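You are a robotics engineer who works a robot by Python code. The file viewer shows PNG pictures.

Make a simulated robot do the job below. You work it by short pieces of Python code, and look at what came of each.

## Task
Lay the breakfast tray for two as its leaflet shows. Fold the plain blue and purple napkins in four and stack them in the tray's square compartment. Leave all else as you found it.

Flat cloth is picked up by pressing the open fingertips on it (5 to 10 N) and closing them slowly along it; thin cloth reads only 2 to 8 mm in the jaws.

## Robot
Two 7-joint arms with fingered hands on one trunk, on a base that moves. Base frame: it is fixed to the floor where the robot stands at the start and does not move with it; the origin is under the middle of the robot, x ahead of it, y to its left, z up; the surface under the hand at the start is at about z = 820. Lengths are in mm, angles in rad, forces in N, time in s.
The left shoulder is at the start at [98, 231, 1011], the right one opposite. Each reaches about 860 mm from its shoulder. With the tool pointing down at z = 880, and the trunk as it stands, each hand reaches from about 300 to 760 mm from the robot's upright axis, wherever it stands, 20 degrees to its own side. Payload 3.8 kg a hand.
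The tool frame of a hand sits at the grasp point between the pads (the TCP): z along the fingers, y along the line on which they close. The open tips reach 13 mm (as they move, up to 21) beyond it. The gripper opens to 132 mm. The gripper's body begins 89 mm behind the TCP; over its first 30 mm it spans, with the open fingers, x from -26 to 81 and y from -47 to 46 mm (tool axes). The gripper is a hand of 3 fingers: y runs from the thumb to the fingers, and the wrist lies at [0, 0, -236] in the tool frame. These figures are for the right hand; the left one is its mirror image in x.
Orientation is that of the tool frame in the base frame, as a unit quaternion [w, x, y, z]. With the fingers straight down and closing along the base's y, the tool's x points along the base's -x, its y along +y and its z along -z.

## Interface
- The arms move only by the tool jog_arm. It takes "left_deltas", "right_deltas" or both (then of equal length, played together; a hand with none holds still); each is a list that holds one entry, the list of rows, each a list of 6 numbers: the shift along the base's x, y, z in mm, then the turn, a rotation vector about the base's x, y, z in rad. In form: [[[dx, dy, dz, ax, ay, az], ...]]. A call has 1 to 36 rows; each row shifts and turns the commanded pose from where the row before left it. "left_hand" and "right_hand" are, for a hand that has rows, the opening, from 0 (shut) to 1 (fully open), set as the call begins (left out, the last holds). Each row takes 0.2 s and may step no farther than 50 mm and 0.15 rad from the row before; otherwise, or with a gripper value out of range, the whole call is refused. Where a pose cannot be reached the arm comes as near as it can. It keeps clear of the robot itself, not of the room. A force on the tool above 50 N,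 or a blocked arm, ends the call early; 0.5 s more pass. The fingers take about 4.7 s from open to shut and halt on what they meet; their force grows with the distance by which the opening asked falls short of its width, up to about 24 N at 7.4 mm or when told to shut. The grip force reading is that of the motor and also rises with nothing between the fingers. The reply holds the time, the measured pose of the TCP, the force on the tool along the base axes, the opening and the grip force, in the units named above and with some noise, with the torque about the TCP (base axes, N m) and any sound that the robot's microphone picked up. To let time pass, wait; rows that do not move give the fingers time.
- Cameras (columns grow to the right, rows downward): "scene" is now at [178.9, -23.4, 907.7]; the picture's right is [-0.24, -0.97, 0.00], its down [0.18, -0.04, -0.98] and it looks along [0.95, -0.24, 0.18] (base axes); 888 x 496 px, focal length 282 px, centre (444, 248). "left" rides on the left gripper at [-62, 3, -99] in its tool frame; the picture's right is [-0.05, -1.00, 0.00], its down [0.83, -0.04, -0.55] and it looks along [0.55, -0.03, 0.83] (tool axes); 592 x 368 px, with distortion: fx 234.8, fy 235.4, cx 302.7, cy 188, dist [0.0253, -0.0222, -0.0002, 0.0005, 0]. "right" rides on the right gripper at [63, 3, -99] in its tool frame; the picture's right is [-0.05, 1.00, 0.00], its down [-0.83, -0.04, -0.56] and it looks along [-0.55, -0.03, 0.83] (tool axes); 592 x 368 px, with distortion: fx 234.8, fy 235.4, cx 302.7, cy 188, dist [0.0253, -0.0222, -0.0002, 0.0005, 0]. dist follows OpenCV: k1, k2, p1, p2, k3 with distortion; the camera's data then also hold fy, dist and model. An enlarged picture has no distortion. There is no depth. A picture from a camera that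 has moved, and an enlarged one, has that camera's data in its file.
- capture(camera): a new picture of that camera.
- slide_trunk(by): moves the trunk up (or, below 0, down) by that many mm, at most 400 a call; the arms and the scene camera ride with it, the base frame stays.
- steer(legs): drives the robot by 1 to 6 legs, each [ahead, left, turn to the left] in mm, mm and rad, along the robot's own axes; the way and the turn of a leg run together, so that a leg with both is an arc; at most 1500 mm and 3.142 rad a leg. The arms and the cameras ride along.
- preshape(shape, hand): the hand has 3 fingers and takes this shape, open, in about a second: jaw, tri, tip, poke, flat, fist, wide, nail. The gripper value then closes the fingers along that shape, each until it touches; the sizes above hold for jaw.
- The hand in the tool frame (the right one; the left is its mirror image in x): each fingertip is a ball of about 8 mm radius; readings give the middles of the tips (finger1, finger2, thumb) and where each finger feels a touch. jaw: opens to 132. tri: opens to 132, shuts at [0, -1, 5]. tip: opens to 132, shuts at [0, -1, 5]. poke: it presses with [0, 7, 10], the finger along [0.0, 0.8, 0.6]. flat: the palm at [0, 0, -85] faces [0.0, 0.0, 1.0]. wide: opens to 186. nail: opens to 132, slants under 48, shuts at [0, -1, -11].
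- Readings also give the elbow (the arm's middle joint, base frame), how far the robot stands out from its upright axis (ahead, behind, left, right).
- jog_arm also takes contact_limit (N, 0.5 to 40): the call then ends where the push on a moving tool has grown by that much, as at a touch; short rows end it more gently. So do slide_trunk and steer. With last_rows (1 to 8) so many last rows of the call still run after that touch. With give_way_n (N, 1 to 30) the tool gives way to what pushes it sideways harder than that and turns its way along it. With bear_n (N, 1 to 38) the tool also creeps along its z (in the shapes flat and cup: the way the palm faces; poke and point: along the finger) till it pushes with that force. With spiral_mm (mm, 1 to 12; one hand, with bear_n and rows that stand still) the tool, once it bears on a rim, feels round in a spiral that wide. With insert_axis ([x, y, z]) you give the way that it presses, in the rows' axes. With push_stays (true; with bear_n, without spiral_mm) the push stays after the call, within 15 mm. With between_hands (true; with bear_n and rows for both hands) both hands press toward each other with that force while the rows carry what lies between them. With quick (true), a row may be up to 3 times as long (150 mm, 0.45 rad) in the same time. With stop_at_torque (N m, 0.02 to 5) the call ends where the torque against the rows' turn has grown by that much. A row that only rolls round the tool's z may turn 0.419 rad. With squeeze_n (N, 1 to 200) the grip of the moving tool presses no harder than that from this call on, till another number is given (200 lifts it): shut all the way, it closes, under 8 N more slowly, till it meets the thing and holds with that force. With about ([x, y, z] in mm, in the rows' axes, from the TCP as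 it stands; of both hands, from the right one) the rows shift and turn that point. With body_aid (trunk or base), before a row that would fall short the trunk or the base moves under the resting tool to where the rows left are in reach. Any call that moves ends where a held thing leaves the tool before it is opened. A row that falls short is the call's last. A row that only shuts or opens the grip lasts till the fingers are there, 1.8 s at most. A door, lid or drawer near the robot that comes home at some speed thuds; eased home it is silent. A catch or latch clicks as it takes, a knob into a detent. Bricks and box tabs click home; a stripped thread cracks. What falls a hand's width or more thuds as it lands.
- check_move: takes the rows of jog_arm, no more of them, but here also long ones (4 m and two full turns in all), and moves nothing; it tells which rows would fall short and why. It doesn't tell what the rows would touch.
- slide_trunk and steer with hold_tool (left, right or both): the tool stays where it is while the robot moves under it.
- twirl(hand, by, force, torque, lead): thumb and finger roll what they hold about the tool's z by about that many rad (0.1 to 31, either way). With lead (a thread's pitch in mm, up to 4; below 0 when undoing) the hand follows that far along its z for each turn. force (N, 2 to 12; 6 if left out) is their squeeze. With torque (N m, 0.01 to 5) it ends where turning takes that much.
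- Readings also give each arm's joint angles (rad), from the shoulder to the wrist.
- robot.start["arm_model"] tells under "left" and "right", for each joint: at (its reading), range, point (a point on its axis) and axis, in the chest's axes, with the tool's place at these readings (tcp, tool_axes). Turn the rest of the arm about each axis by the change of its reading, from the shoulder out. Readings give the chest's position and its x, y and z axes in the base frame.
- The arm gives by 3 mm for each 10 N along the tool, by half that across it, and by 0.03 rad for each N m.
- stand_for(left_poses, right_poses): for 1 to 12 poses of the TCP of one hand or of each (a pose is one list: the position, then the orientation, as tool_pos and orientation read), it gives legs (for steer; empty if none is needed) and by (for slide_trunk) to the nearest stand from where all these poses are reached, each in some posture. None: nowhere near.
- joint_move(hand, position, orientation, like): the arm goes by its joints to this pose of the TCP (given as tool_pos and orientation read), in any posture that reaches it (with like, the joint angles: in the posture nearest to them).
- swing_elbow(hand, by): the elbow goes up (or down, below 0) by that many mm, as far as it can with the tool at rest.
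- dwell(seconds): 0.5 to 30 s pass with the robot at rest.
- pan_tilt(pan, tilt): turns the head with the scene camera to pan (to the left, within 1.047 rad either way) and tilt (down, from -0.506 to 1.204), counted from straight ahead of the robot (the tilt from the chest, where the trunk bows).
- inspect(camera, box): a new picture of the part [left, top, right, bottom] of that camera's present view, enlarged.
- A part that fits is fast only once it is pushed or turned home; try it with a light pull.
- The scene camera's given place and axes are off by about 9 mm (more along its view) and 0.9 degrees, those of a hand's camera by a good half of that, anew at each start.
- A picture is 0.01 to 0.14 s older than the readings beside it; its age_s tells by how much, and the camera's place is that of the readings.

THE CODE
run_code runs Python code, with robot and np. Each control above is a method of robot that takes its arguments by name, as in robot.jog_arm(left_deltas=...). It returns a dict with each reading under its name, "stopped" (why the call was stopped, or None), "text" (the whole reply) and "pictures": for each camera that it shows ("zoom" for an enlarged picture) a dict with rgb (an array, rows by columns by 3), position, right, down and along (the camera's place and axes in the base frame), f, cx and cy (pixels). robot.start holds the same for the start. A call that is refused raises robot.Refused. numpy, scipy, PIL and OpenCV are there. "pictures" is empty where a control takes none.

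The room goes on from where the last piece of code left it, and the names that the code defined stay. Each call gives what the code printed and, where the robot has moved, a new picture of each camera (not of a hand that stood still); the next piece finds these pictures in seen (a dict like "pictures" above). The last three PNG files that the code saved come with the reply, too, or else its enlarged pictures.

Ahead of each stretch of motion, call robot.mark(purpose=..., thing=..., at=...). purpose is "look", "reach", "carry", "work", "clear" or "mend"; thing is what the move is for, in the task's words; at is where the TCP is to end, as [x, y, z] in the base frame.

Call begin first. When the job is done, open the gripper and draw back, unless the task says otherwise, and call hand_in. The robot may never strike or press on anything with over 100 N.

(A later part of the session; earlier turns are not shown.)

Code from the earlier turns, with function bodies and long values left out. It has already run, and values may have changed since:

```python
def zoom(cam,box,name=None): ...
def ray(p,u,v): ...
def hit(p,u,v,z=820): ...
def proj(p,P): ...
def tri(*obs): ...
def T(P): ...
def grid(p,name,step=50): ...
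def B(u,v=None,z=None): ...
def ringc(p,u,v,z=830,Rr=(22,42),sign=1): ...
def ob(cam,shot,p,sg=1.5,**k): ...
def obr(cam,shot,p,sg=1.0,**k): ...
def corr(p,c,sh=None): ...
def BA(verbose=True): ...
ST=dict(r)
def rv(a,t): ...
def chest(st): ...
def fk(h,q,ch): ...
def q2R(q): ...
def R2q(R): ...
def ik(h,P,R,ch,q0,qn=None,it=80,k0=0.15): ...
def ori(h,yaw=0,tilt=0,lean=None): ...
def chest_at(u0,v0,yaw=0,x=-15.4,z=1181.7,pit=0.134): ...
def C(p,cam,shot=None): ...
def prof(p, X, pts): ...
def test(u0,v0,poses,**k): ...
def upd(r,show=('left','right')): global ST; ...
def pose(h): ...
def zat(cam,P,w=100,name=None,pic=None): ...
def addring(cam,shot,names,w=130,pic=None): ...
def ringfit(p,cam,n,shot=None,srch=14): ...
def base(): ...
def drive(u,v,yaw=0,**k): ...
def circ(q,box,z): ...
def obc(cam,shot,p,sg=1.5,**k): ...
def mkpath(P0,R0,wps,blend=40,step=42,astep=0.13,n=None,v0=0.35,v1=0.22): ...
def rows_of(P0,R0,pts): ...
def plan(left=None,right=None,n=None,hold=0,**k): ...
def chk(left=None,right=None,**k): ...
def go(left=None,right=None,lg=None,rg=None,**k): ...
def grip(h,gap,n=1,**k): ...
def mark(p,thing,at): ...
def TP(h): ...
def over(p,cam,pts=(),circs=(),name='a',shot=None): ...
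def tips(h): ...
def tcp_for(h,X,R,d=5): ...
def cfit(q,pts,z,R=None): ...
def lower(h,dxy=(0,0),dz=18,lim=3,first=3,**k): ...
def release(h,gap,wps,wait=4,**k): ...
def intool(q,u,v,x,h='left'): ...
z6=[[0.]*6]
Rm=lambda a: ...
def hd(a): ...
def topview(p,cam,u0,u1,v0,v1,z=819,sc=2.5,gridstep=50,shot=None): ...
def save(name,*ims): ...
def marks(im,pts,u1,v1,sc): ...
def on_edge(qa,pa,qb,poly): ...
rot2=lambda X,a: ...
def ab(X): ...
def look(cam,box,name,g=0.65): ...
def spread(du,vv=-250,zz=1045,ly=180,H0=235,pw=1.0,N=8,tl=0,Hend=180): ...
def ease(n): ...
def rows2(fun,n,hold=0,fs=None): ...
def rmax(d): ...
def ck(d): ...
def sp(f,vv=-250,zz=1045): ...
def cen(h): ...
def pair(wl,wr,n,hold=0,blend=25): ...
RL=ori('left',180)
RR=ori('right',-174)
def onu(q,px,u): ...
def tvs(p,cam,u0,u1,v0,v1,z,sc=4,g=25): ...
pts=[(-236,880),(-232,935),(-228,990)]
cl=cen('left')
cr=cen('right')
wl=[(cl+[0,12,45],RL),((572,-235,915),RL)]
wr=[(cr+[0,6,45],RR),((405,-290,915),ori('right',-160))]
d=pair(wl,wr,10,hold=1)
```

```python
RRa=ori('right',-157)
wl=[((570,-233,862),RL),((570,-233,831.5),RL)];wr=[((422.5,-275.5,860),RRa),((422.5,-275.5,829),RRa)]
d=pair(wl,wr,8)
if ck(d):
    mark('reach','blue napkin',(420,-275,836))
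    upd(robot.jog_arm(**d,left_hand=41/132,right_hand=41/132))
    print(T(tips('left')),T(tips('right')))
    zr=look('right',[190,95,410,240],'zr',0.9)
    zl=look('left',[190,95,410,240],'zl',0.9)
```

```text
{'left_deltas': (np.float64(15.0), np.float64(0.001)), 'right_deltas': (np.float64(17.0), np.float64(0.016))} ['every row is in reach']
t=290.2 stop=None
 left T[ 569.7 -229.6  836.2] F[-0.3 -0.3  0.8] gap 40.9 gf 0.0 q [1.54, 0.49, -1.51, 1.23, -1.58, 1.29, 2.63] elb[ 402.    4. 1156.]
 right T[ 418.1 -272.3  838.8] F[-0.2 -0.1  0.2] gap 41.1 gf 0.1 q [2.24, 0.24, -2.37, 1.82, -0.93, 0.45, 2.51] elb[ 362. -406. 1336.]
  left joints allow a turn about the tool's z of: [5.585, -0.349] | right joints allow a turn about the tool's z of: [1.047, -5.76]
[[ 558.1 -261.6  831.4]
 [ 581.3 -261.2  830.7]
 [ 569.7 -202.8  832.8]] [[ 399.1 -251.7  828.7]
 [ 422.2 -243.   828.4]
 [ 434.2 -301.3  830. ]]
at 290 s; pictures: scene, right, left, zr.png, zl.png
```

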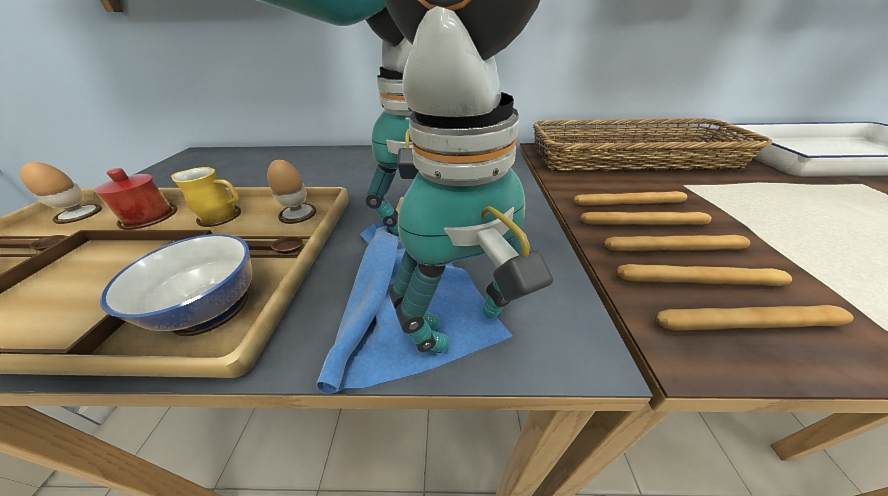

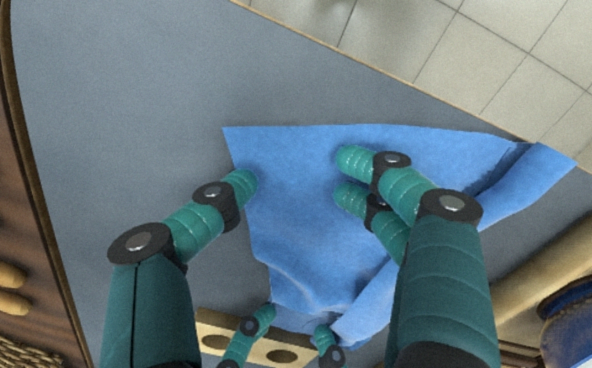

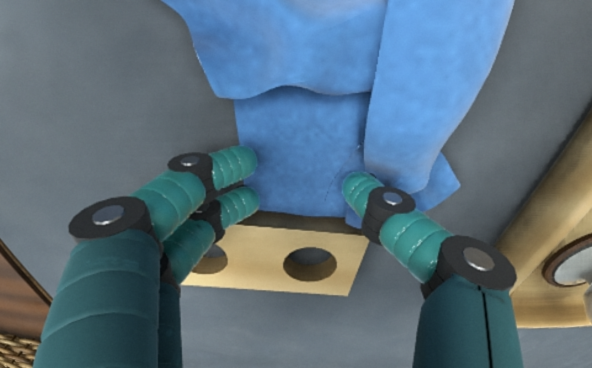

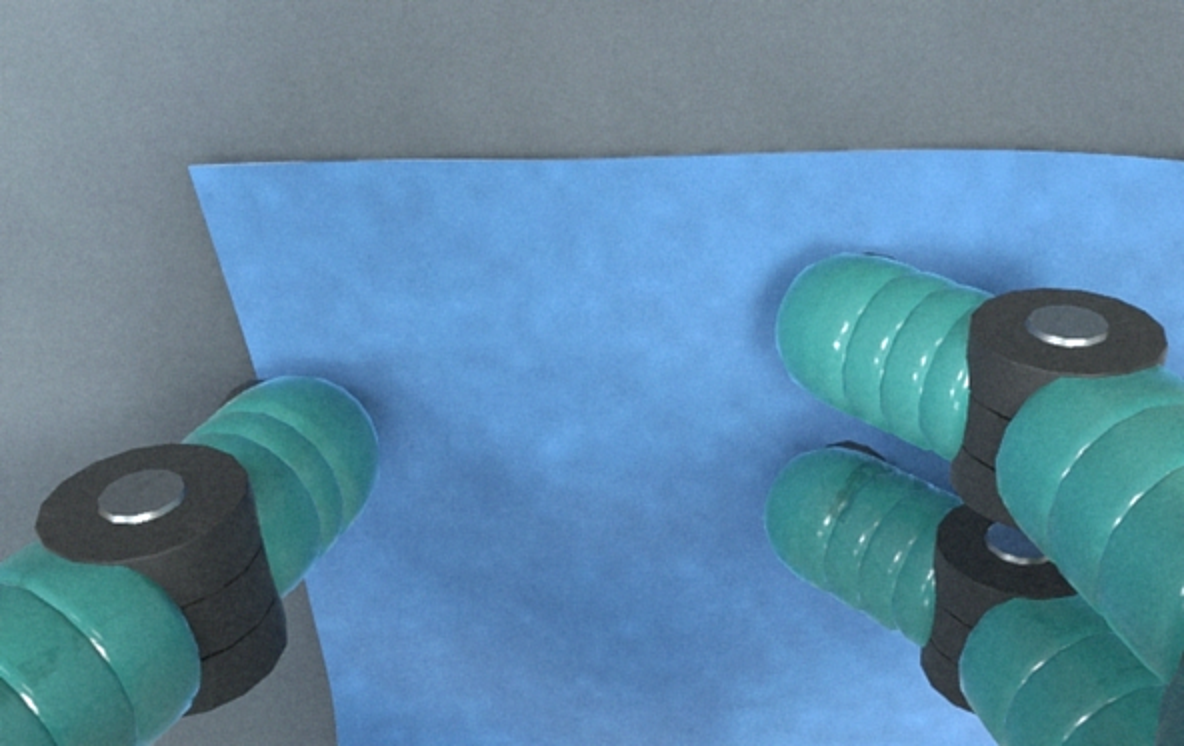

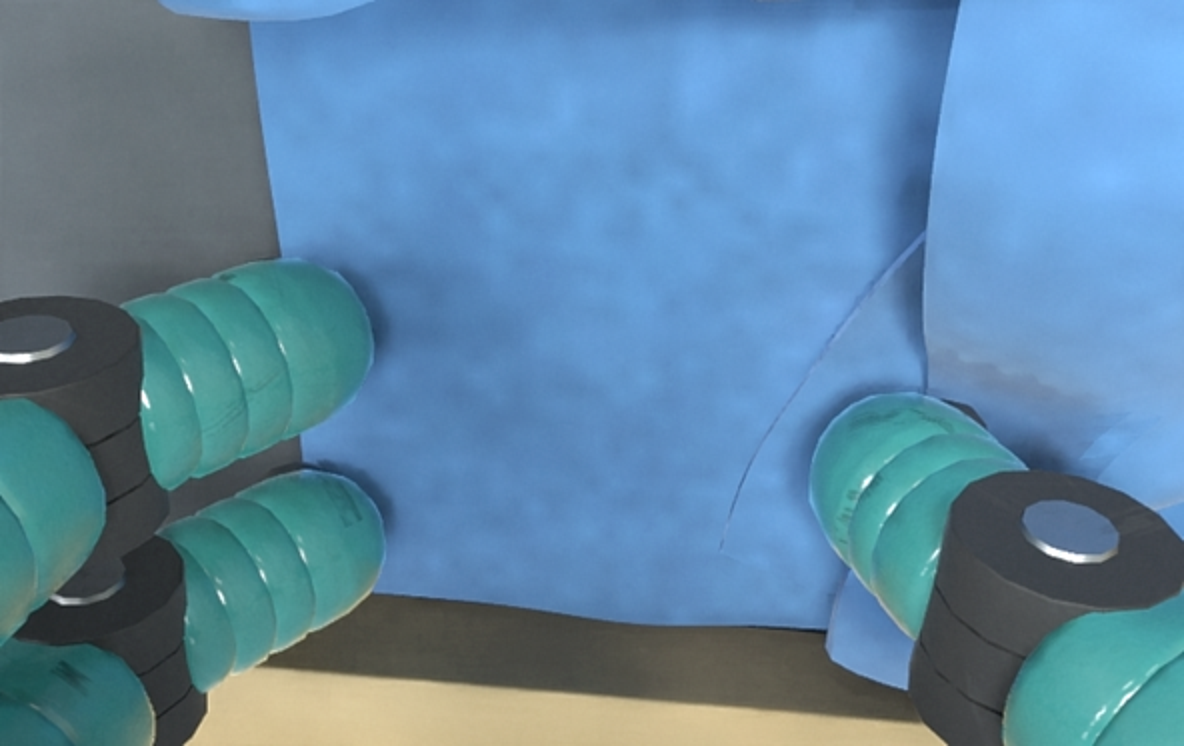

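```python
ql=C(zl,'left')
for p_ in [(720,550),(760,440),(830,340),(920,240),(930,300),(955,20),(280,255),(255,30),(300,450),(260,20),(600,10),(380,595)]:
    print(p_,T(hit(ql,p_[0]/2,p_[1]/2,821)).round())
qr=C(zr,'right')
print([T(hit(qr,p_[0]/2,p_[1]/2,819)).round().tolist() for p_ in [(190,165),(255,375),(305,590),(900,150)]])
pl=robot.capture(camera='left')['pictures']['left']
save('tv',tvs(pl,'left',491,611,-290,-160,821,6,25))
```

```text
(720, 550) [ 586. -219.  821.]
(760, 440) [ 572. -217.  821.]
(830, 340) [ 560. -211.  821.]
(920, 240) [ 549. -204.  821.]
(930, 300) [ 555. -202.  821.]
(955, 20) [ 529. -205.  821.]
(280, 255) [ 554. -265.  821.]
(255, 30) [ 533. -265.  821.]
(300, 450) [ 576. -265.  821.]
(260, 20) [ 532. -264.  821.]
(600, 10) [ 530. -235.  821.]
(380, 595) [ 595. -257.  821.]
[[412.0, -318.0, 819.0], [434.0, -307.0, 819.0], [463.0, -294.0, 819.0], [385.0, -252.0, 819.0]]
at 290 s; pictures: tv.png
```

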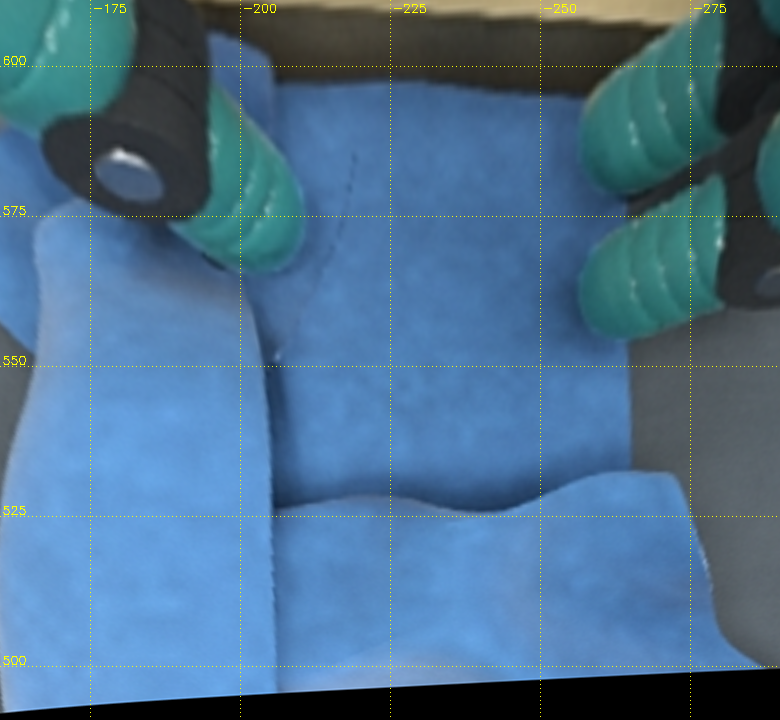

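```python
mark('reach','blue napkin',(418,-272,835))
upd(robot.jog_arm(left_deltas=[z6*4],right_deltas=[z6*4],bear_n=6))
upd(robot.jog_arm(right_deltas=[z6*8],bear_n=6,right_hand=0,squeeze_n=7),show=['right'])
print(ST['right_fingertips'])
cr=cen('right');print(cr)
mark('mend','blue napkin',(382,-250,850))
d=pair([(cen('left'),pose('left')[1])]*2,[(cr+[-3,2,10],RRa),((384,-252,840),RR)],8,hold=1)
d.pop('left_deltas')
if ck(d):
    upd(robot.jog_arm(**d))
    zr=look('right',[190,95,410,240],'zr',0.9)
    pl=robot.capture(camera='left')['pictures']['left']
    save('tv',tvs(pl,'left',491,611,-290,-160,821,6,25))
```

```text
t=291.5 stop=None
 left T[ 569.7 -230.4  834.5] F[-0.1 -0.1  7. ] gap 42.0 gf 0.0 q [1.54, 0.48, -1.51, 1.22, -1.58, 1.28, 2.63] elb[ 403.    4. 1155.]
 right T[ 417.8 -271.6  837. ] F[-0.6 -0.6  7.7] gap 41.1 gf 0.0 q [2.23, 0.24, -2.37, 1.81, -0.93, 0.44, 2.51] elb[ 363. -406. 1334.]
  left_mean force: [-0.02, -0.01, 5.54] | right_mean force: [-0.45, -0.07, 5.26] | left joints allow a turn about the tool's z of: [5.585, -0.349] | right joints allow a turn about the tool's z of: [1.047, -5.76]
t=295.7 stop=None
 right T[ 418.2 -272.3  836.7] F[0.3 0.9 5.4] gap 0.0 gf 6.7 q [2.24, 0.23, -2.38, 1.81, -0.93, 0.44, 2.51] elb[ 363. -405. 1335.]
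  left_mean force: [-0.23, -0.24, 6.65] | right_mean force: [0.04, 0.24, 5.16] | right joints allow a turn about the tool's z of: [1.047, -5.76]
[[12.0, 4.6, 5.2], [-11.6, 6.1, 5.3], [-0.5, -5.8, 5.1]]
[ 422.5 -273.8  826.6]
{'right_deltas': (np.float64(9.0), np.float64(0.062))} ['every row is in reach']
t=297.6 stop=None
 left T[ 569.8 -230.   835. ] F[-0.1 -0.3  6.5] gap 41.8 gf 0.1 q [1.54, 0.49, -1.51, 1.23, -1.58, 1.28, 2.62] elb[ 402.    5. 1155.]
 right T[ 380.5 -249.9  847.9] F[ 0.4 -0.4  0.1] gap 0.0 gf 6.8 q [2.36, 0.13, -2.38, 1.89, -0.78, 0.35, 2.82] elb[ 334. -363. 1357.]
  right joints allow a turn about the tool's z of: [1.047, -6.109]
at 298 s; pictures: scene, right, zr.png, tv.png
```

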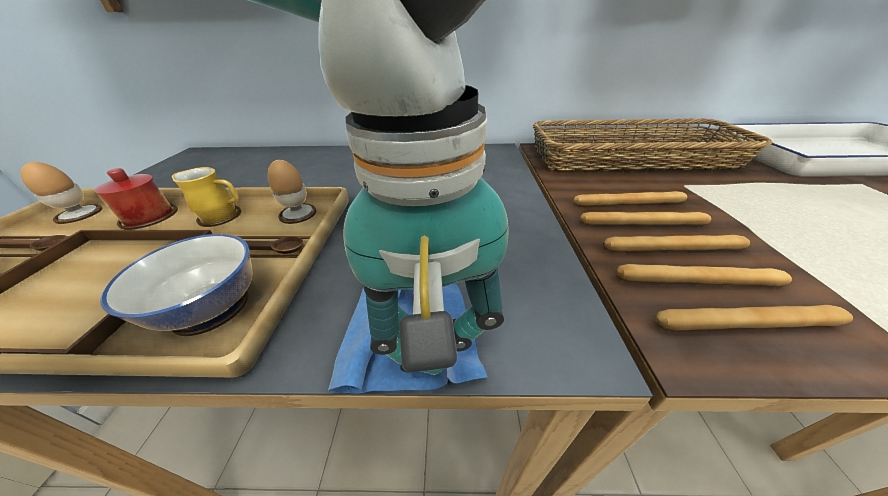

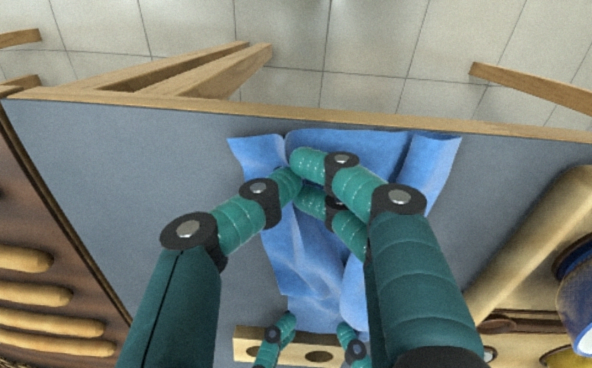

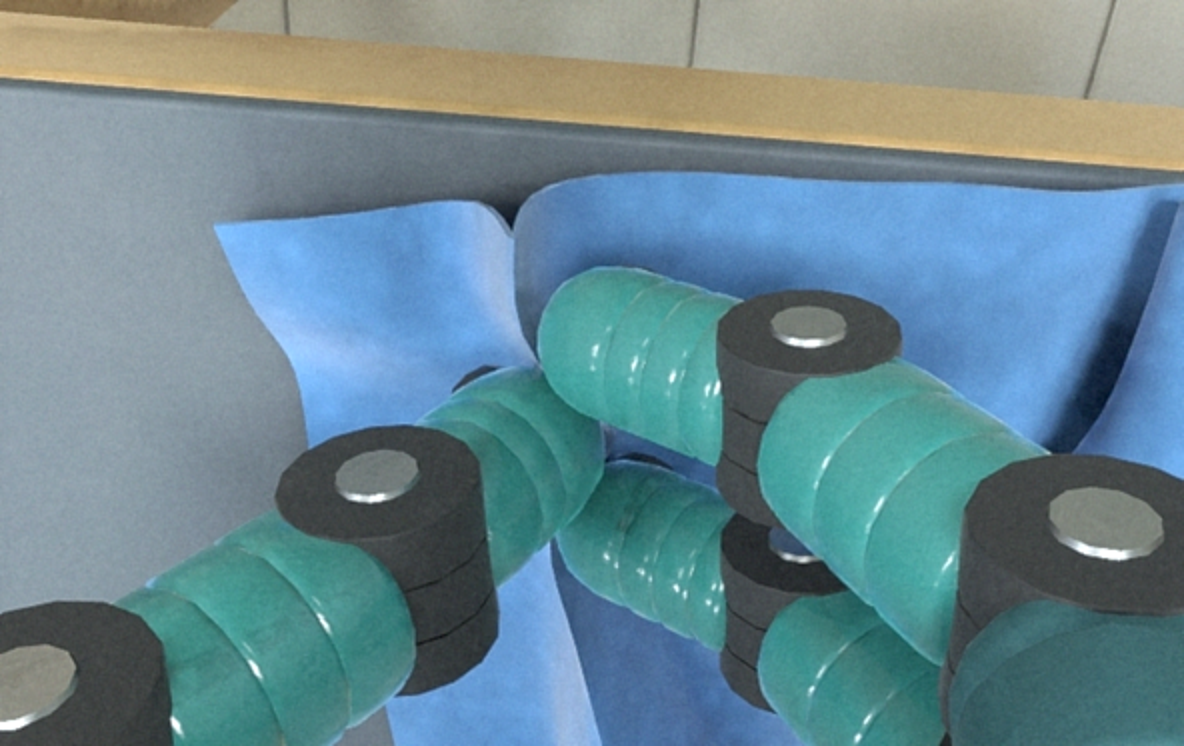

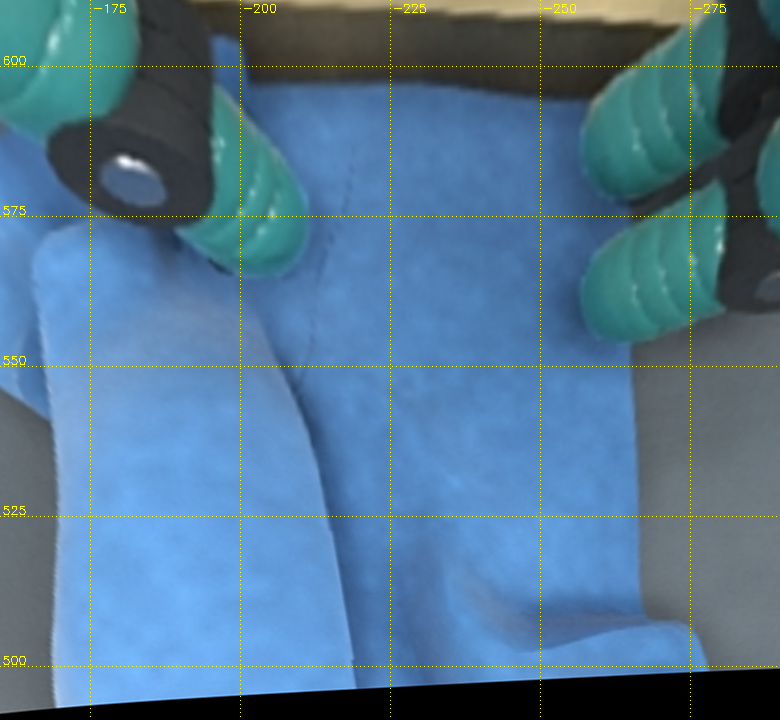

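```python
zr=look('right',[255,120,345,210],'zr',0.8)
zs=look('scene',[380,330,500,400],'zs',0.8)
print(ST['right_fingertips'],ST['right_touch'])
qr=C(robot.capture(camera='right')['pictures']['right'],'right');qs=C(zs,'scene')
print(T(hit(qr,228,139,819)))
```

```text
[[12.0, 4.6, 5.2], [-12.4, 4.9, 5.1], [-0.5, -5.8, 5.1]] [[12.3, 54.0, 0.9], [-11.1, 48.3, 4.3], [0.6, -53.9, -10.2]]
[ 371.6 -291.8  819. ]
at 298 s; pictures: zr.png, zs.png
```

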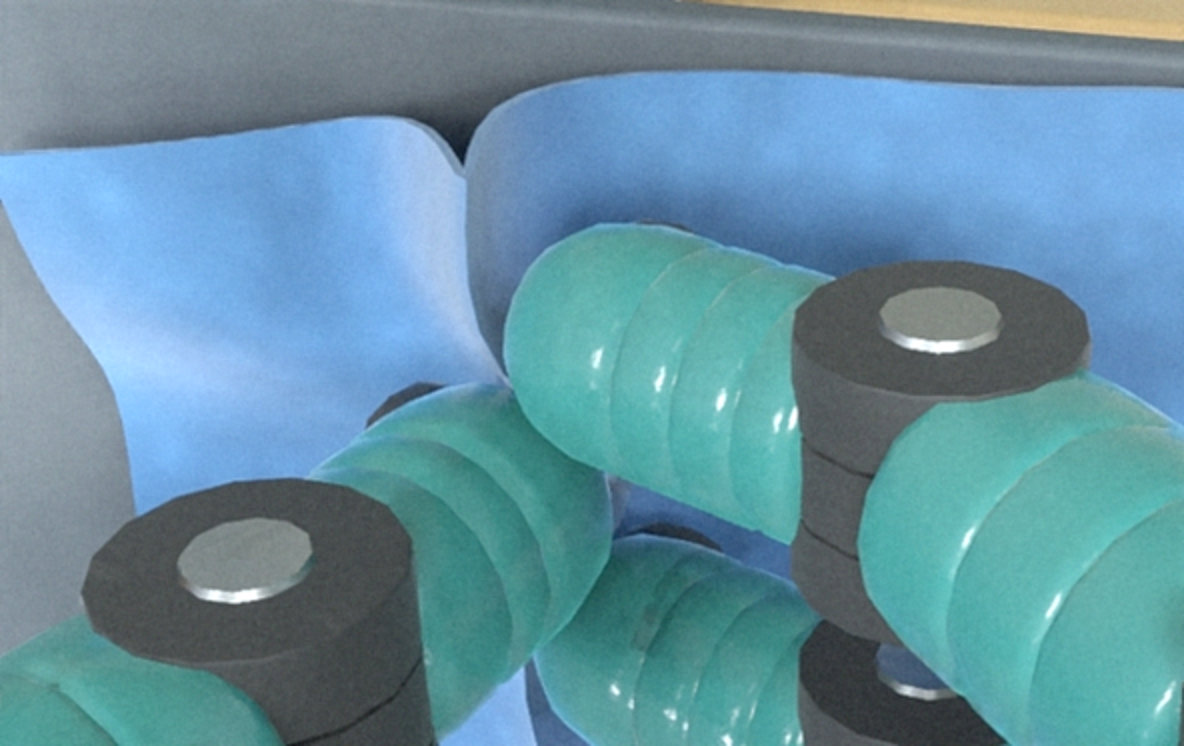

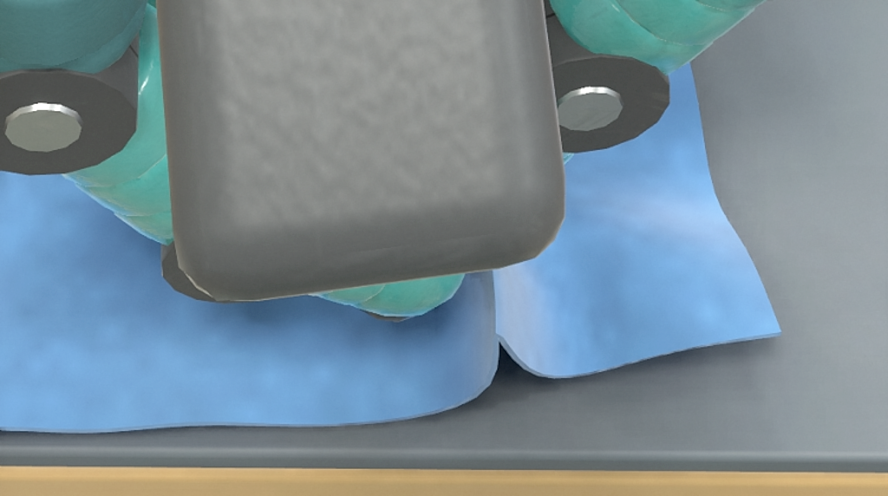

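```python
cl=cen('left');cr=cen('right');print(cl,cr)
mark('mend','blue napkin',(552,-236,835))
wl=[(cl+[0,-6,13],RL),((553,-243,843),RL),((552,-238.5,831),RL)]
wr=[(cr+[0,0,0.0],RR),(cr+[0,0,-5],RR),((cr[0],cr[1],828.5),RR)]
d=pair(wl,wr,6,blend=5)
if ck(d):
    upd(robot.jog_arm(**d,left_hand=33/132,right_hand=13/132))
    print(T(tips('left')),T(tips('right')))
    zr=look('right',[220,100,380,220],'zr',0.8)
    pl=robot.capture(camera='left')['pictures']['left']
    zl=look('left',[190,95,410,240],'zl',0.9)
```

```text
[ 569.7 -233.1  830.4] [ 384.4 -252.8  837.8]
{'left_deltas': (np.float64(11.0), np.float64(0.004)), 'right_deltas': (np.float64(3.0), np.float64(0.001))} ['every row is in reach']
t=298.7 stop=stopped in row 4 (left hand): the held thing left the tool; the commanded pose is now the measured one
 left T[ 555.6 -237.9  843.1] F[ 0.1 -0.5 -0.2] gap 32.3 gf 0.0 q [1.56, 0.49, -1.52, 1.29, -1.59, 1.3, 2.69] elb[ 404.    3. 1161.]
 right T[ 380.5 -249.8  843.4] F[ 0.8 -0.3  0.6] gap 13.4 gf 0.0 q [2.36, 0.12, -2.39, 1.89, -0.78, 0.34, 2.82] elb[ 335. -361. 1354.]
  left joints allow a turn about the tool's z of: [5.585, -0.175] | right joints allow a turn about the tool's z of: [1.047, -6.109] | stopped in row 4 (left hand): the held thing left the tool; the commanded pose is now the measured one
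[[ 543.8 -264.4  838.4]
 [ 567.1 -265.3  837.5]
 [ 555.  -217.9  838.9]] [[ 371.  -238.4  832.7]
 [ 394.4 -237.8  833.1]
 [ 385.5 -268.3  834.4]]
at 299 s; pictures: scene, right, left, zr.png, zl.png
```

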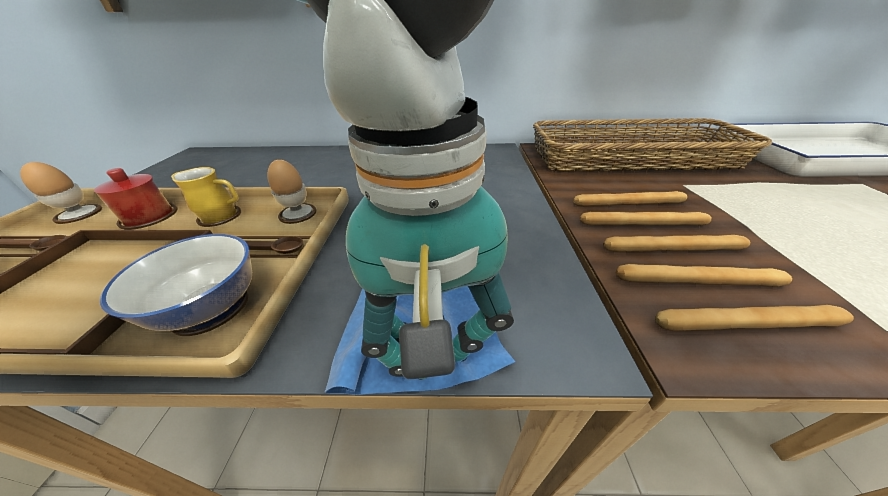

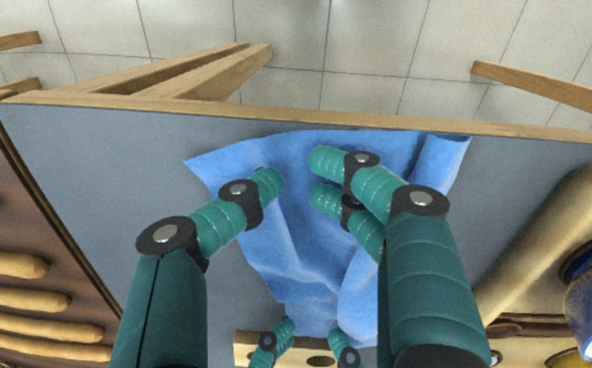

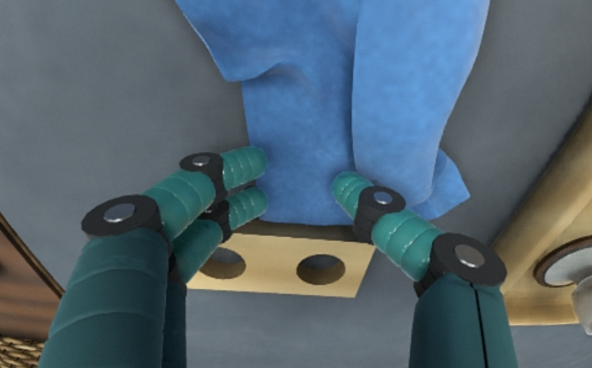

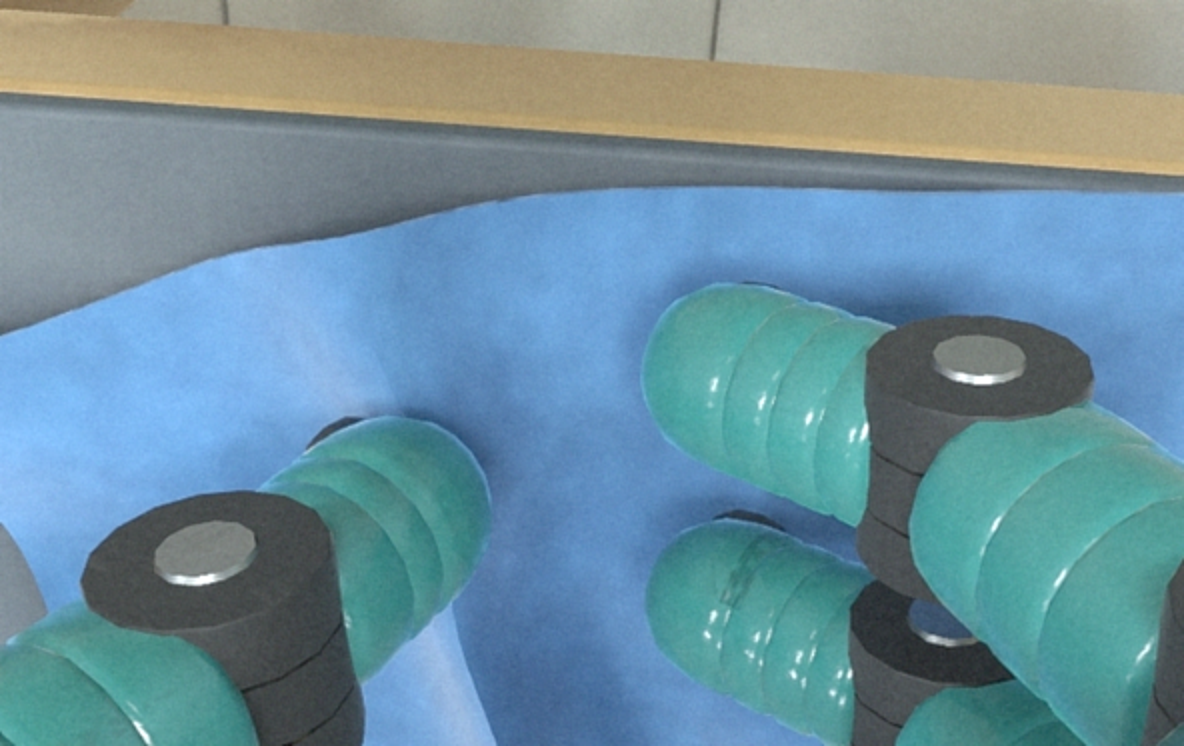

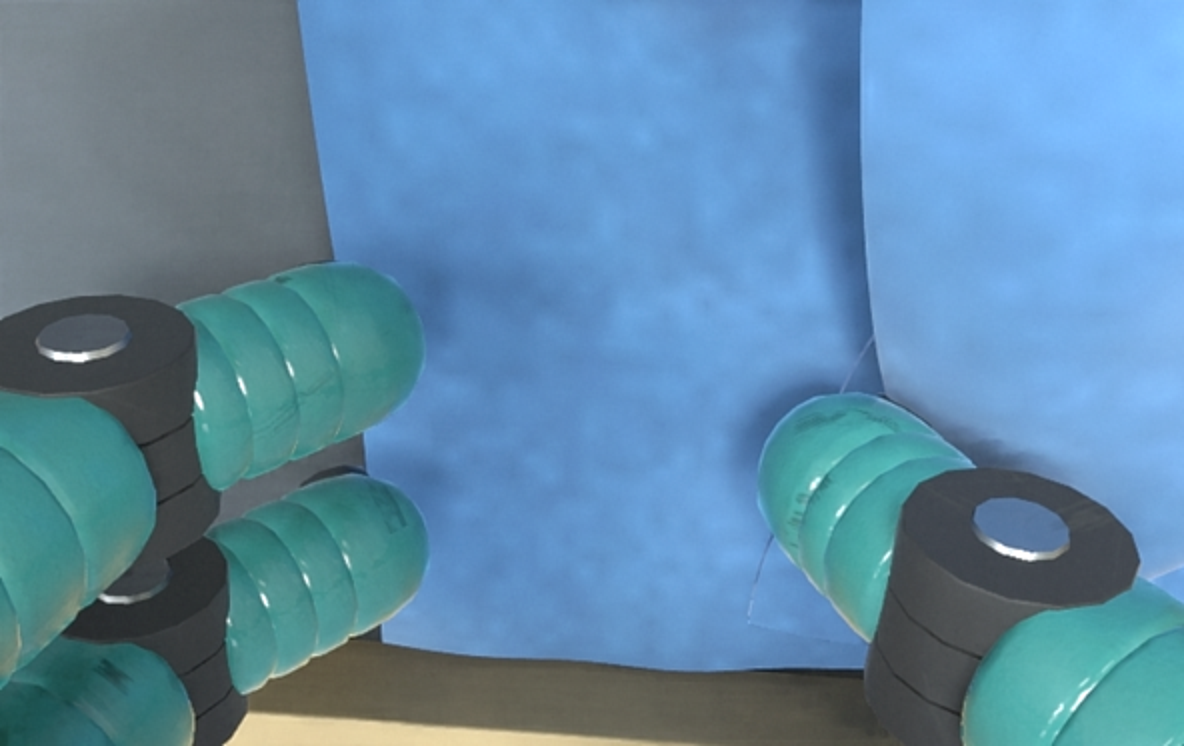

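```python
pl=robot.capture(camera='left')['pictures']['left'];pr=robot.capture(camera='right')['pictures']['right']
save('tv',tvs(pl,'left',491,611,-290,-160,820,6,25),tvs(pr,'right',346,466,-340,-210,819,6,25))
```

```text
at 299 s; pictures: tv.png
```

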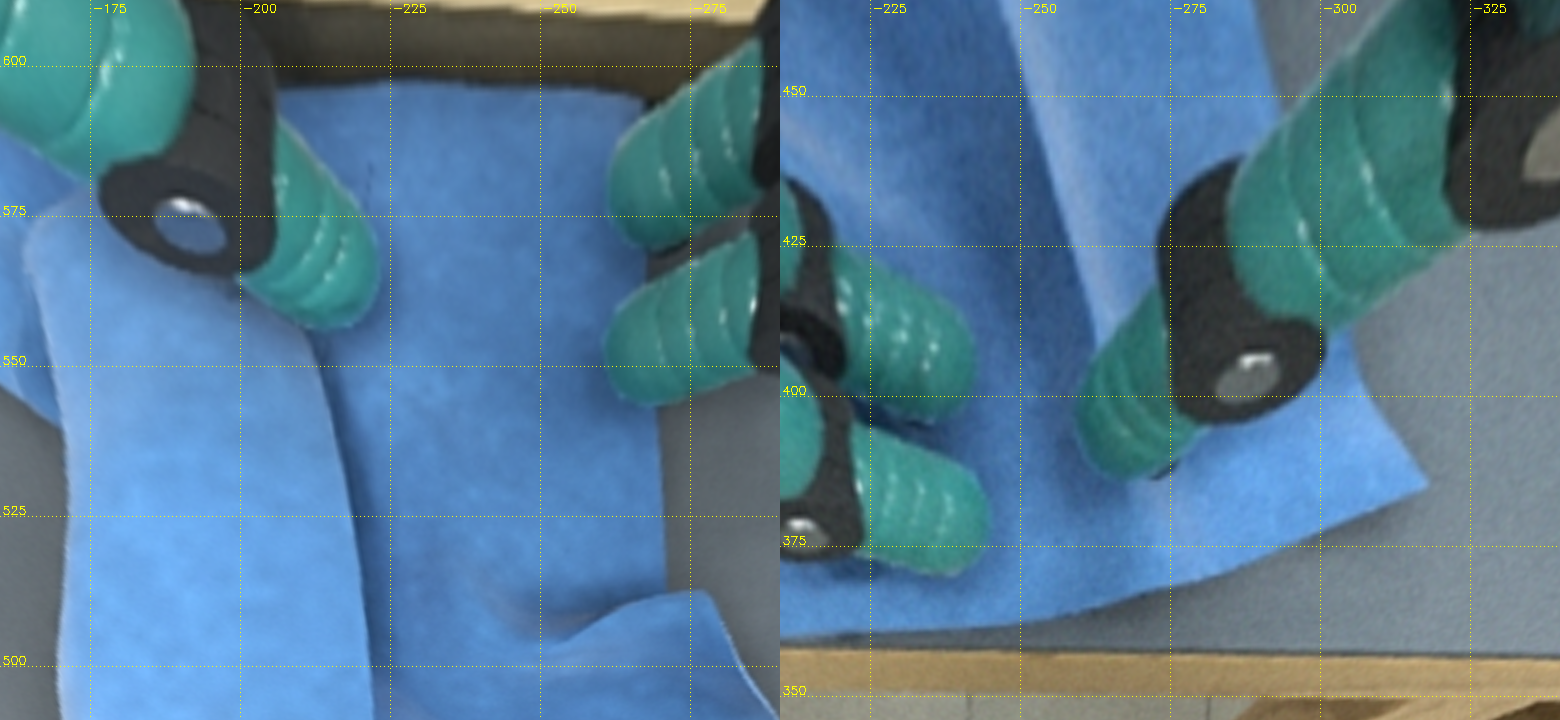

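```python
cl=cen('left');cr=cen('right');RRa=ori('right',-159)
mark('reach','blue napkin',(398,-283,836))
wl=[(cl+[0,-2,1],RL),((553,-245.5,839),RL),((553,-245.5,831),RL)]
wr=[(cr+[4,-8,9],RR),((402,-285,842),RRa),((402,-285,828.5),RRa)]
d=pair(wl,wr,7,blend=5)
if ck(d):
    upd(robot.jog_arm(**d,left_hand=39/132,right_hand=39/132))
    upd(robot.jog_arm(left_deltas=[z6*3],right_deltas=[z6*3],bear_n=6))
    print(T(tips('left')),T(tips('right')))
    zr=look('right',[190,95,410,240],'zr',0.9)
    zl=look('left',[190,95,410,240],'zl',0.9)
```

```text
{'left_deltas': (np.float64(5.0), np.float64(0.006)), 'right_deltas': (np.float64(9.0), np.float64(0.082))} ['every row is in reach']
t=300.6 stop=None
 left T[ 553.6 -242.2  835.6] F[ 0.1 -0.5  0.4] gap 39.6 gf 0.0 q [1.54, 0.48, -1.52, 1.29, -1.59, 1.28, 2.69] elb[ 403.    3. 1157.]
 right T[ 397.3 -283.6  837.8] F[ 0.2 -0.5  0.9] gap 38.9 gf 0.2 q [2.3, 0.2, -2.42, 1.91, -0.91, 0.35, 2.58] elb[ 352. -392. 1349.]
  left joints allow a turn about the tool's z of: [5.585, -0.175] | right joints allow a turn about the tool's z of: [1.047, -5.76]
t=301.8 stop=None
 left T[ 553.4 -242.7  834.3] F[-0.2  0.5 10.2] gap 40.3 gf 0.1 q [1.54, 0.48, -1.52, 1.28, -1.6, 1.28, 2.69] elb[ 402.    0. 1155.]
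 right T[ 396.8 -282.   836.4] F[-0.6 -0.6  6.9] gap 39.2 gf 0.0 q [2.29, 0.21, -2.42, 1.9, -0.91, 0.35, 2.57] elb[ 353. -394. 1346.]
  left_mean force: [-0.19, 0.12, 5.75] | left_touch: [[-12.5, 26.1, 14.2], -, -] | right_mean force: [0.01, -0.06, 3.91] | left joints allow a turn about the tool's z of: [5.585, -0.175] | right joints allow a turn about the tool's z of: [1.047, -5.934]
[[ 541.4 -274.   829.3]
 [ 565.1 -273.5  829.3]
 [ 553.3 -218.1  830.2]] [[ 380.1 -263.6  827. ]
 [ 402.4 -254.4  825.7]
 [ 410.8 -310.4  827.1]]
at 302 s; pictures: scene, right, left, zr.png, zl.png
```

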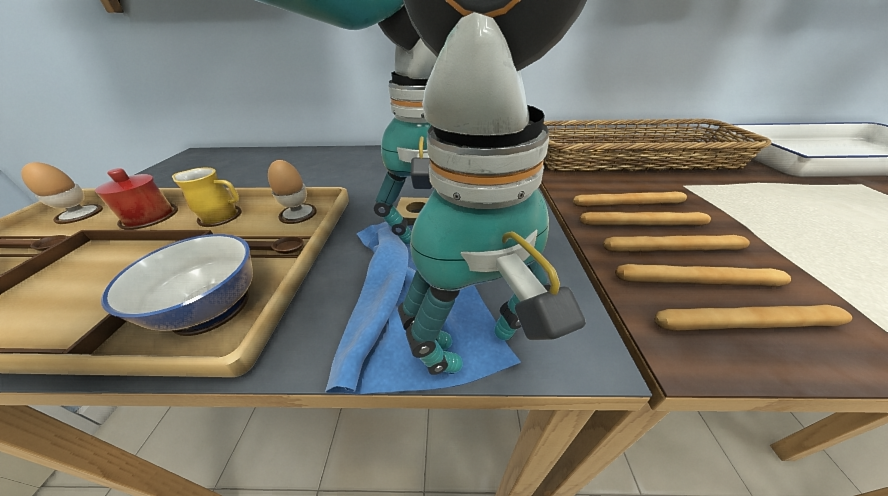

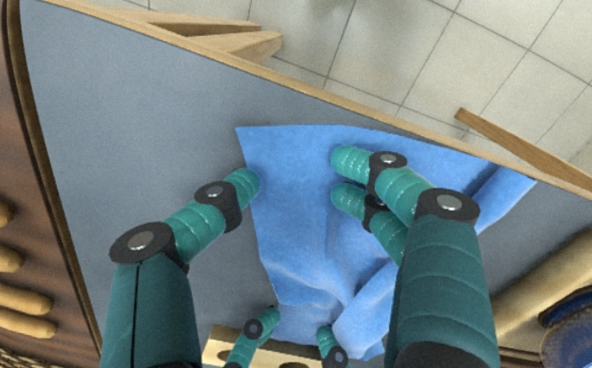

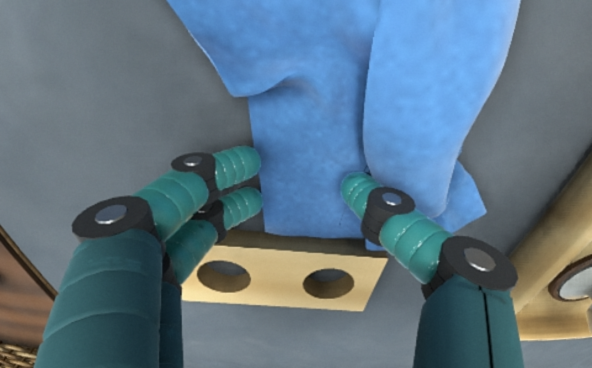

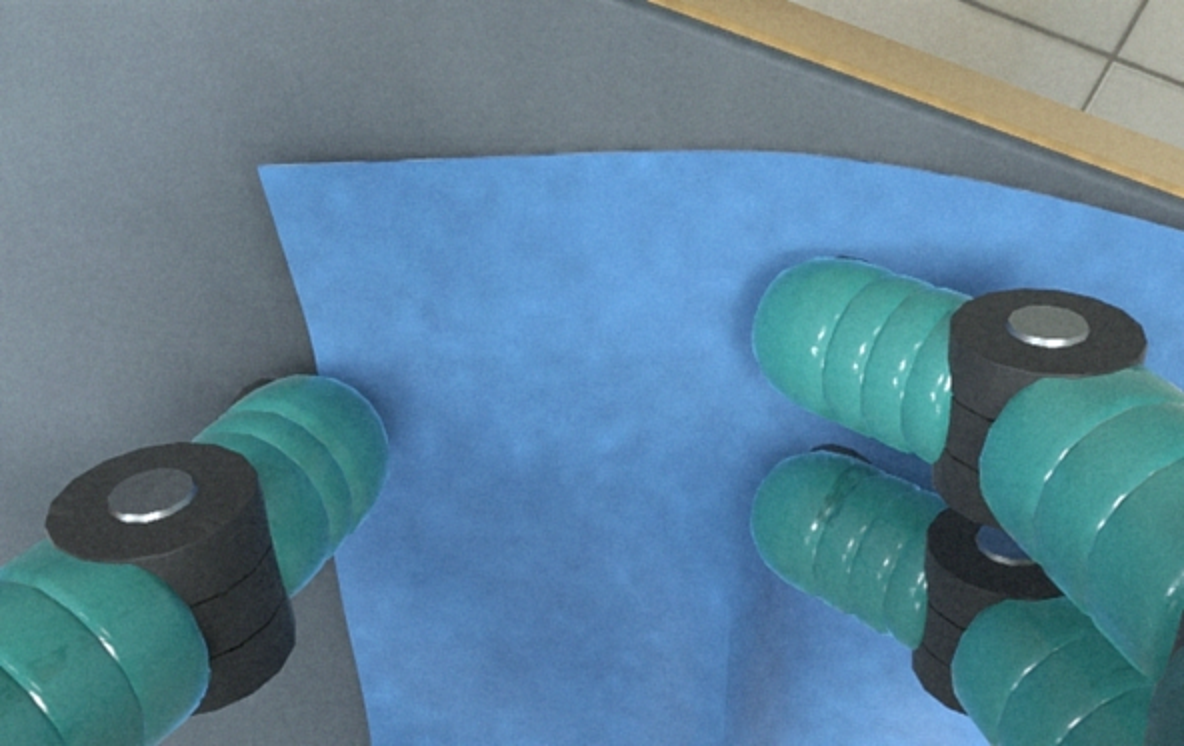

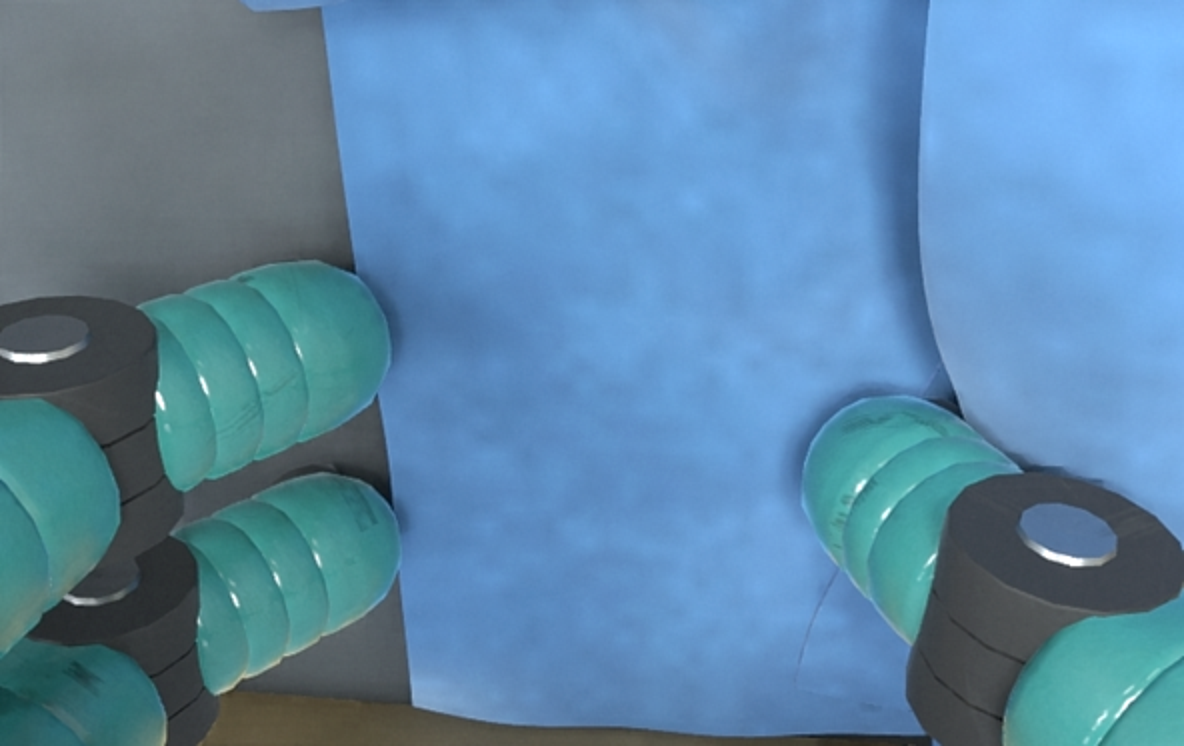

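```python
upd(robot.jog_arm(left_deltas=[z6*8],right_deltas=[z6*8],bear_n=6,left_hand=0,right_hand=0,squeeze_n=7))
print(ST['left_fingertips'],ST['right_fingertips'])
zr=look('right',[220,100,380,220],'zr',0.8)
zl=look('left',[225,115,385,235],'zl',0.8)
```

```text
t=305.5 stop=None
 left T[ 553.9 -242.7  835.2] F[0.3 0.5 6.1] gap 0.0 gf 7.6 q [1.54, 0.48, -1.52, 1.28, -1.6, 1.28, 2.69] elb[ 403.    1. 1156.]
 right T[ 397.4 -282.3  836.8] F[-0.2 -1.5  5.8] gap 0.0 gf 7.0 q [2.3, 0.2, -2.43, 1.9, -0.91, 0.34, 2.58] elb[ 352. -392. 1348.]
  left_mean force: [0.25, -0.18, 5.49] | right_mean force: [-0.65, -0.95, 5.48] | right_touch: [-, -, [-1.5, -7.5, 15.4]] | left joints allow a turn about the tool's z of: [5.585, -0.175] | right joints allow a turn about the tool's z of: [1.047, -5.76]
[[-12.0, 5.7, 6.5], [12.2, 4.7, 5.8], [0.0, -7.9, 3.6]] [[11.6, 6.5, 6.2], [-11.4, 7.0, 6.4], [-0.3, -5.1, 5.0]]
at 306 s; pictures: scene, right, left, zr.png, zl.png
```

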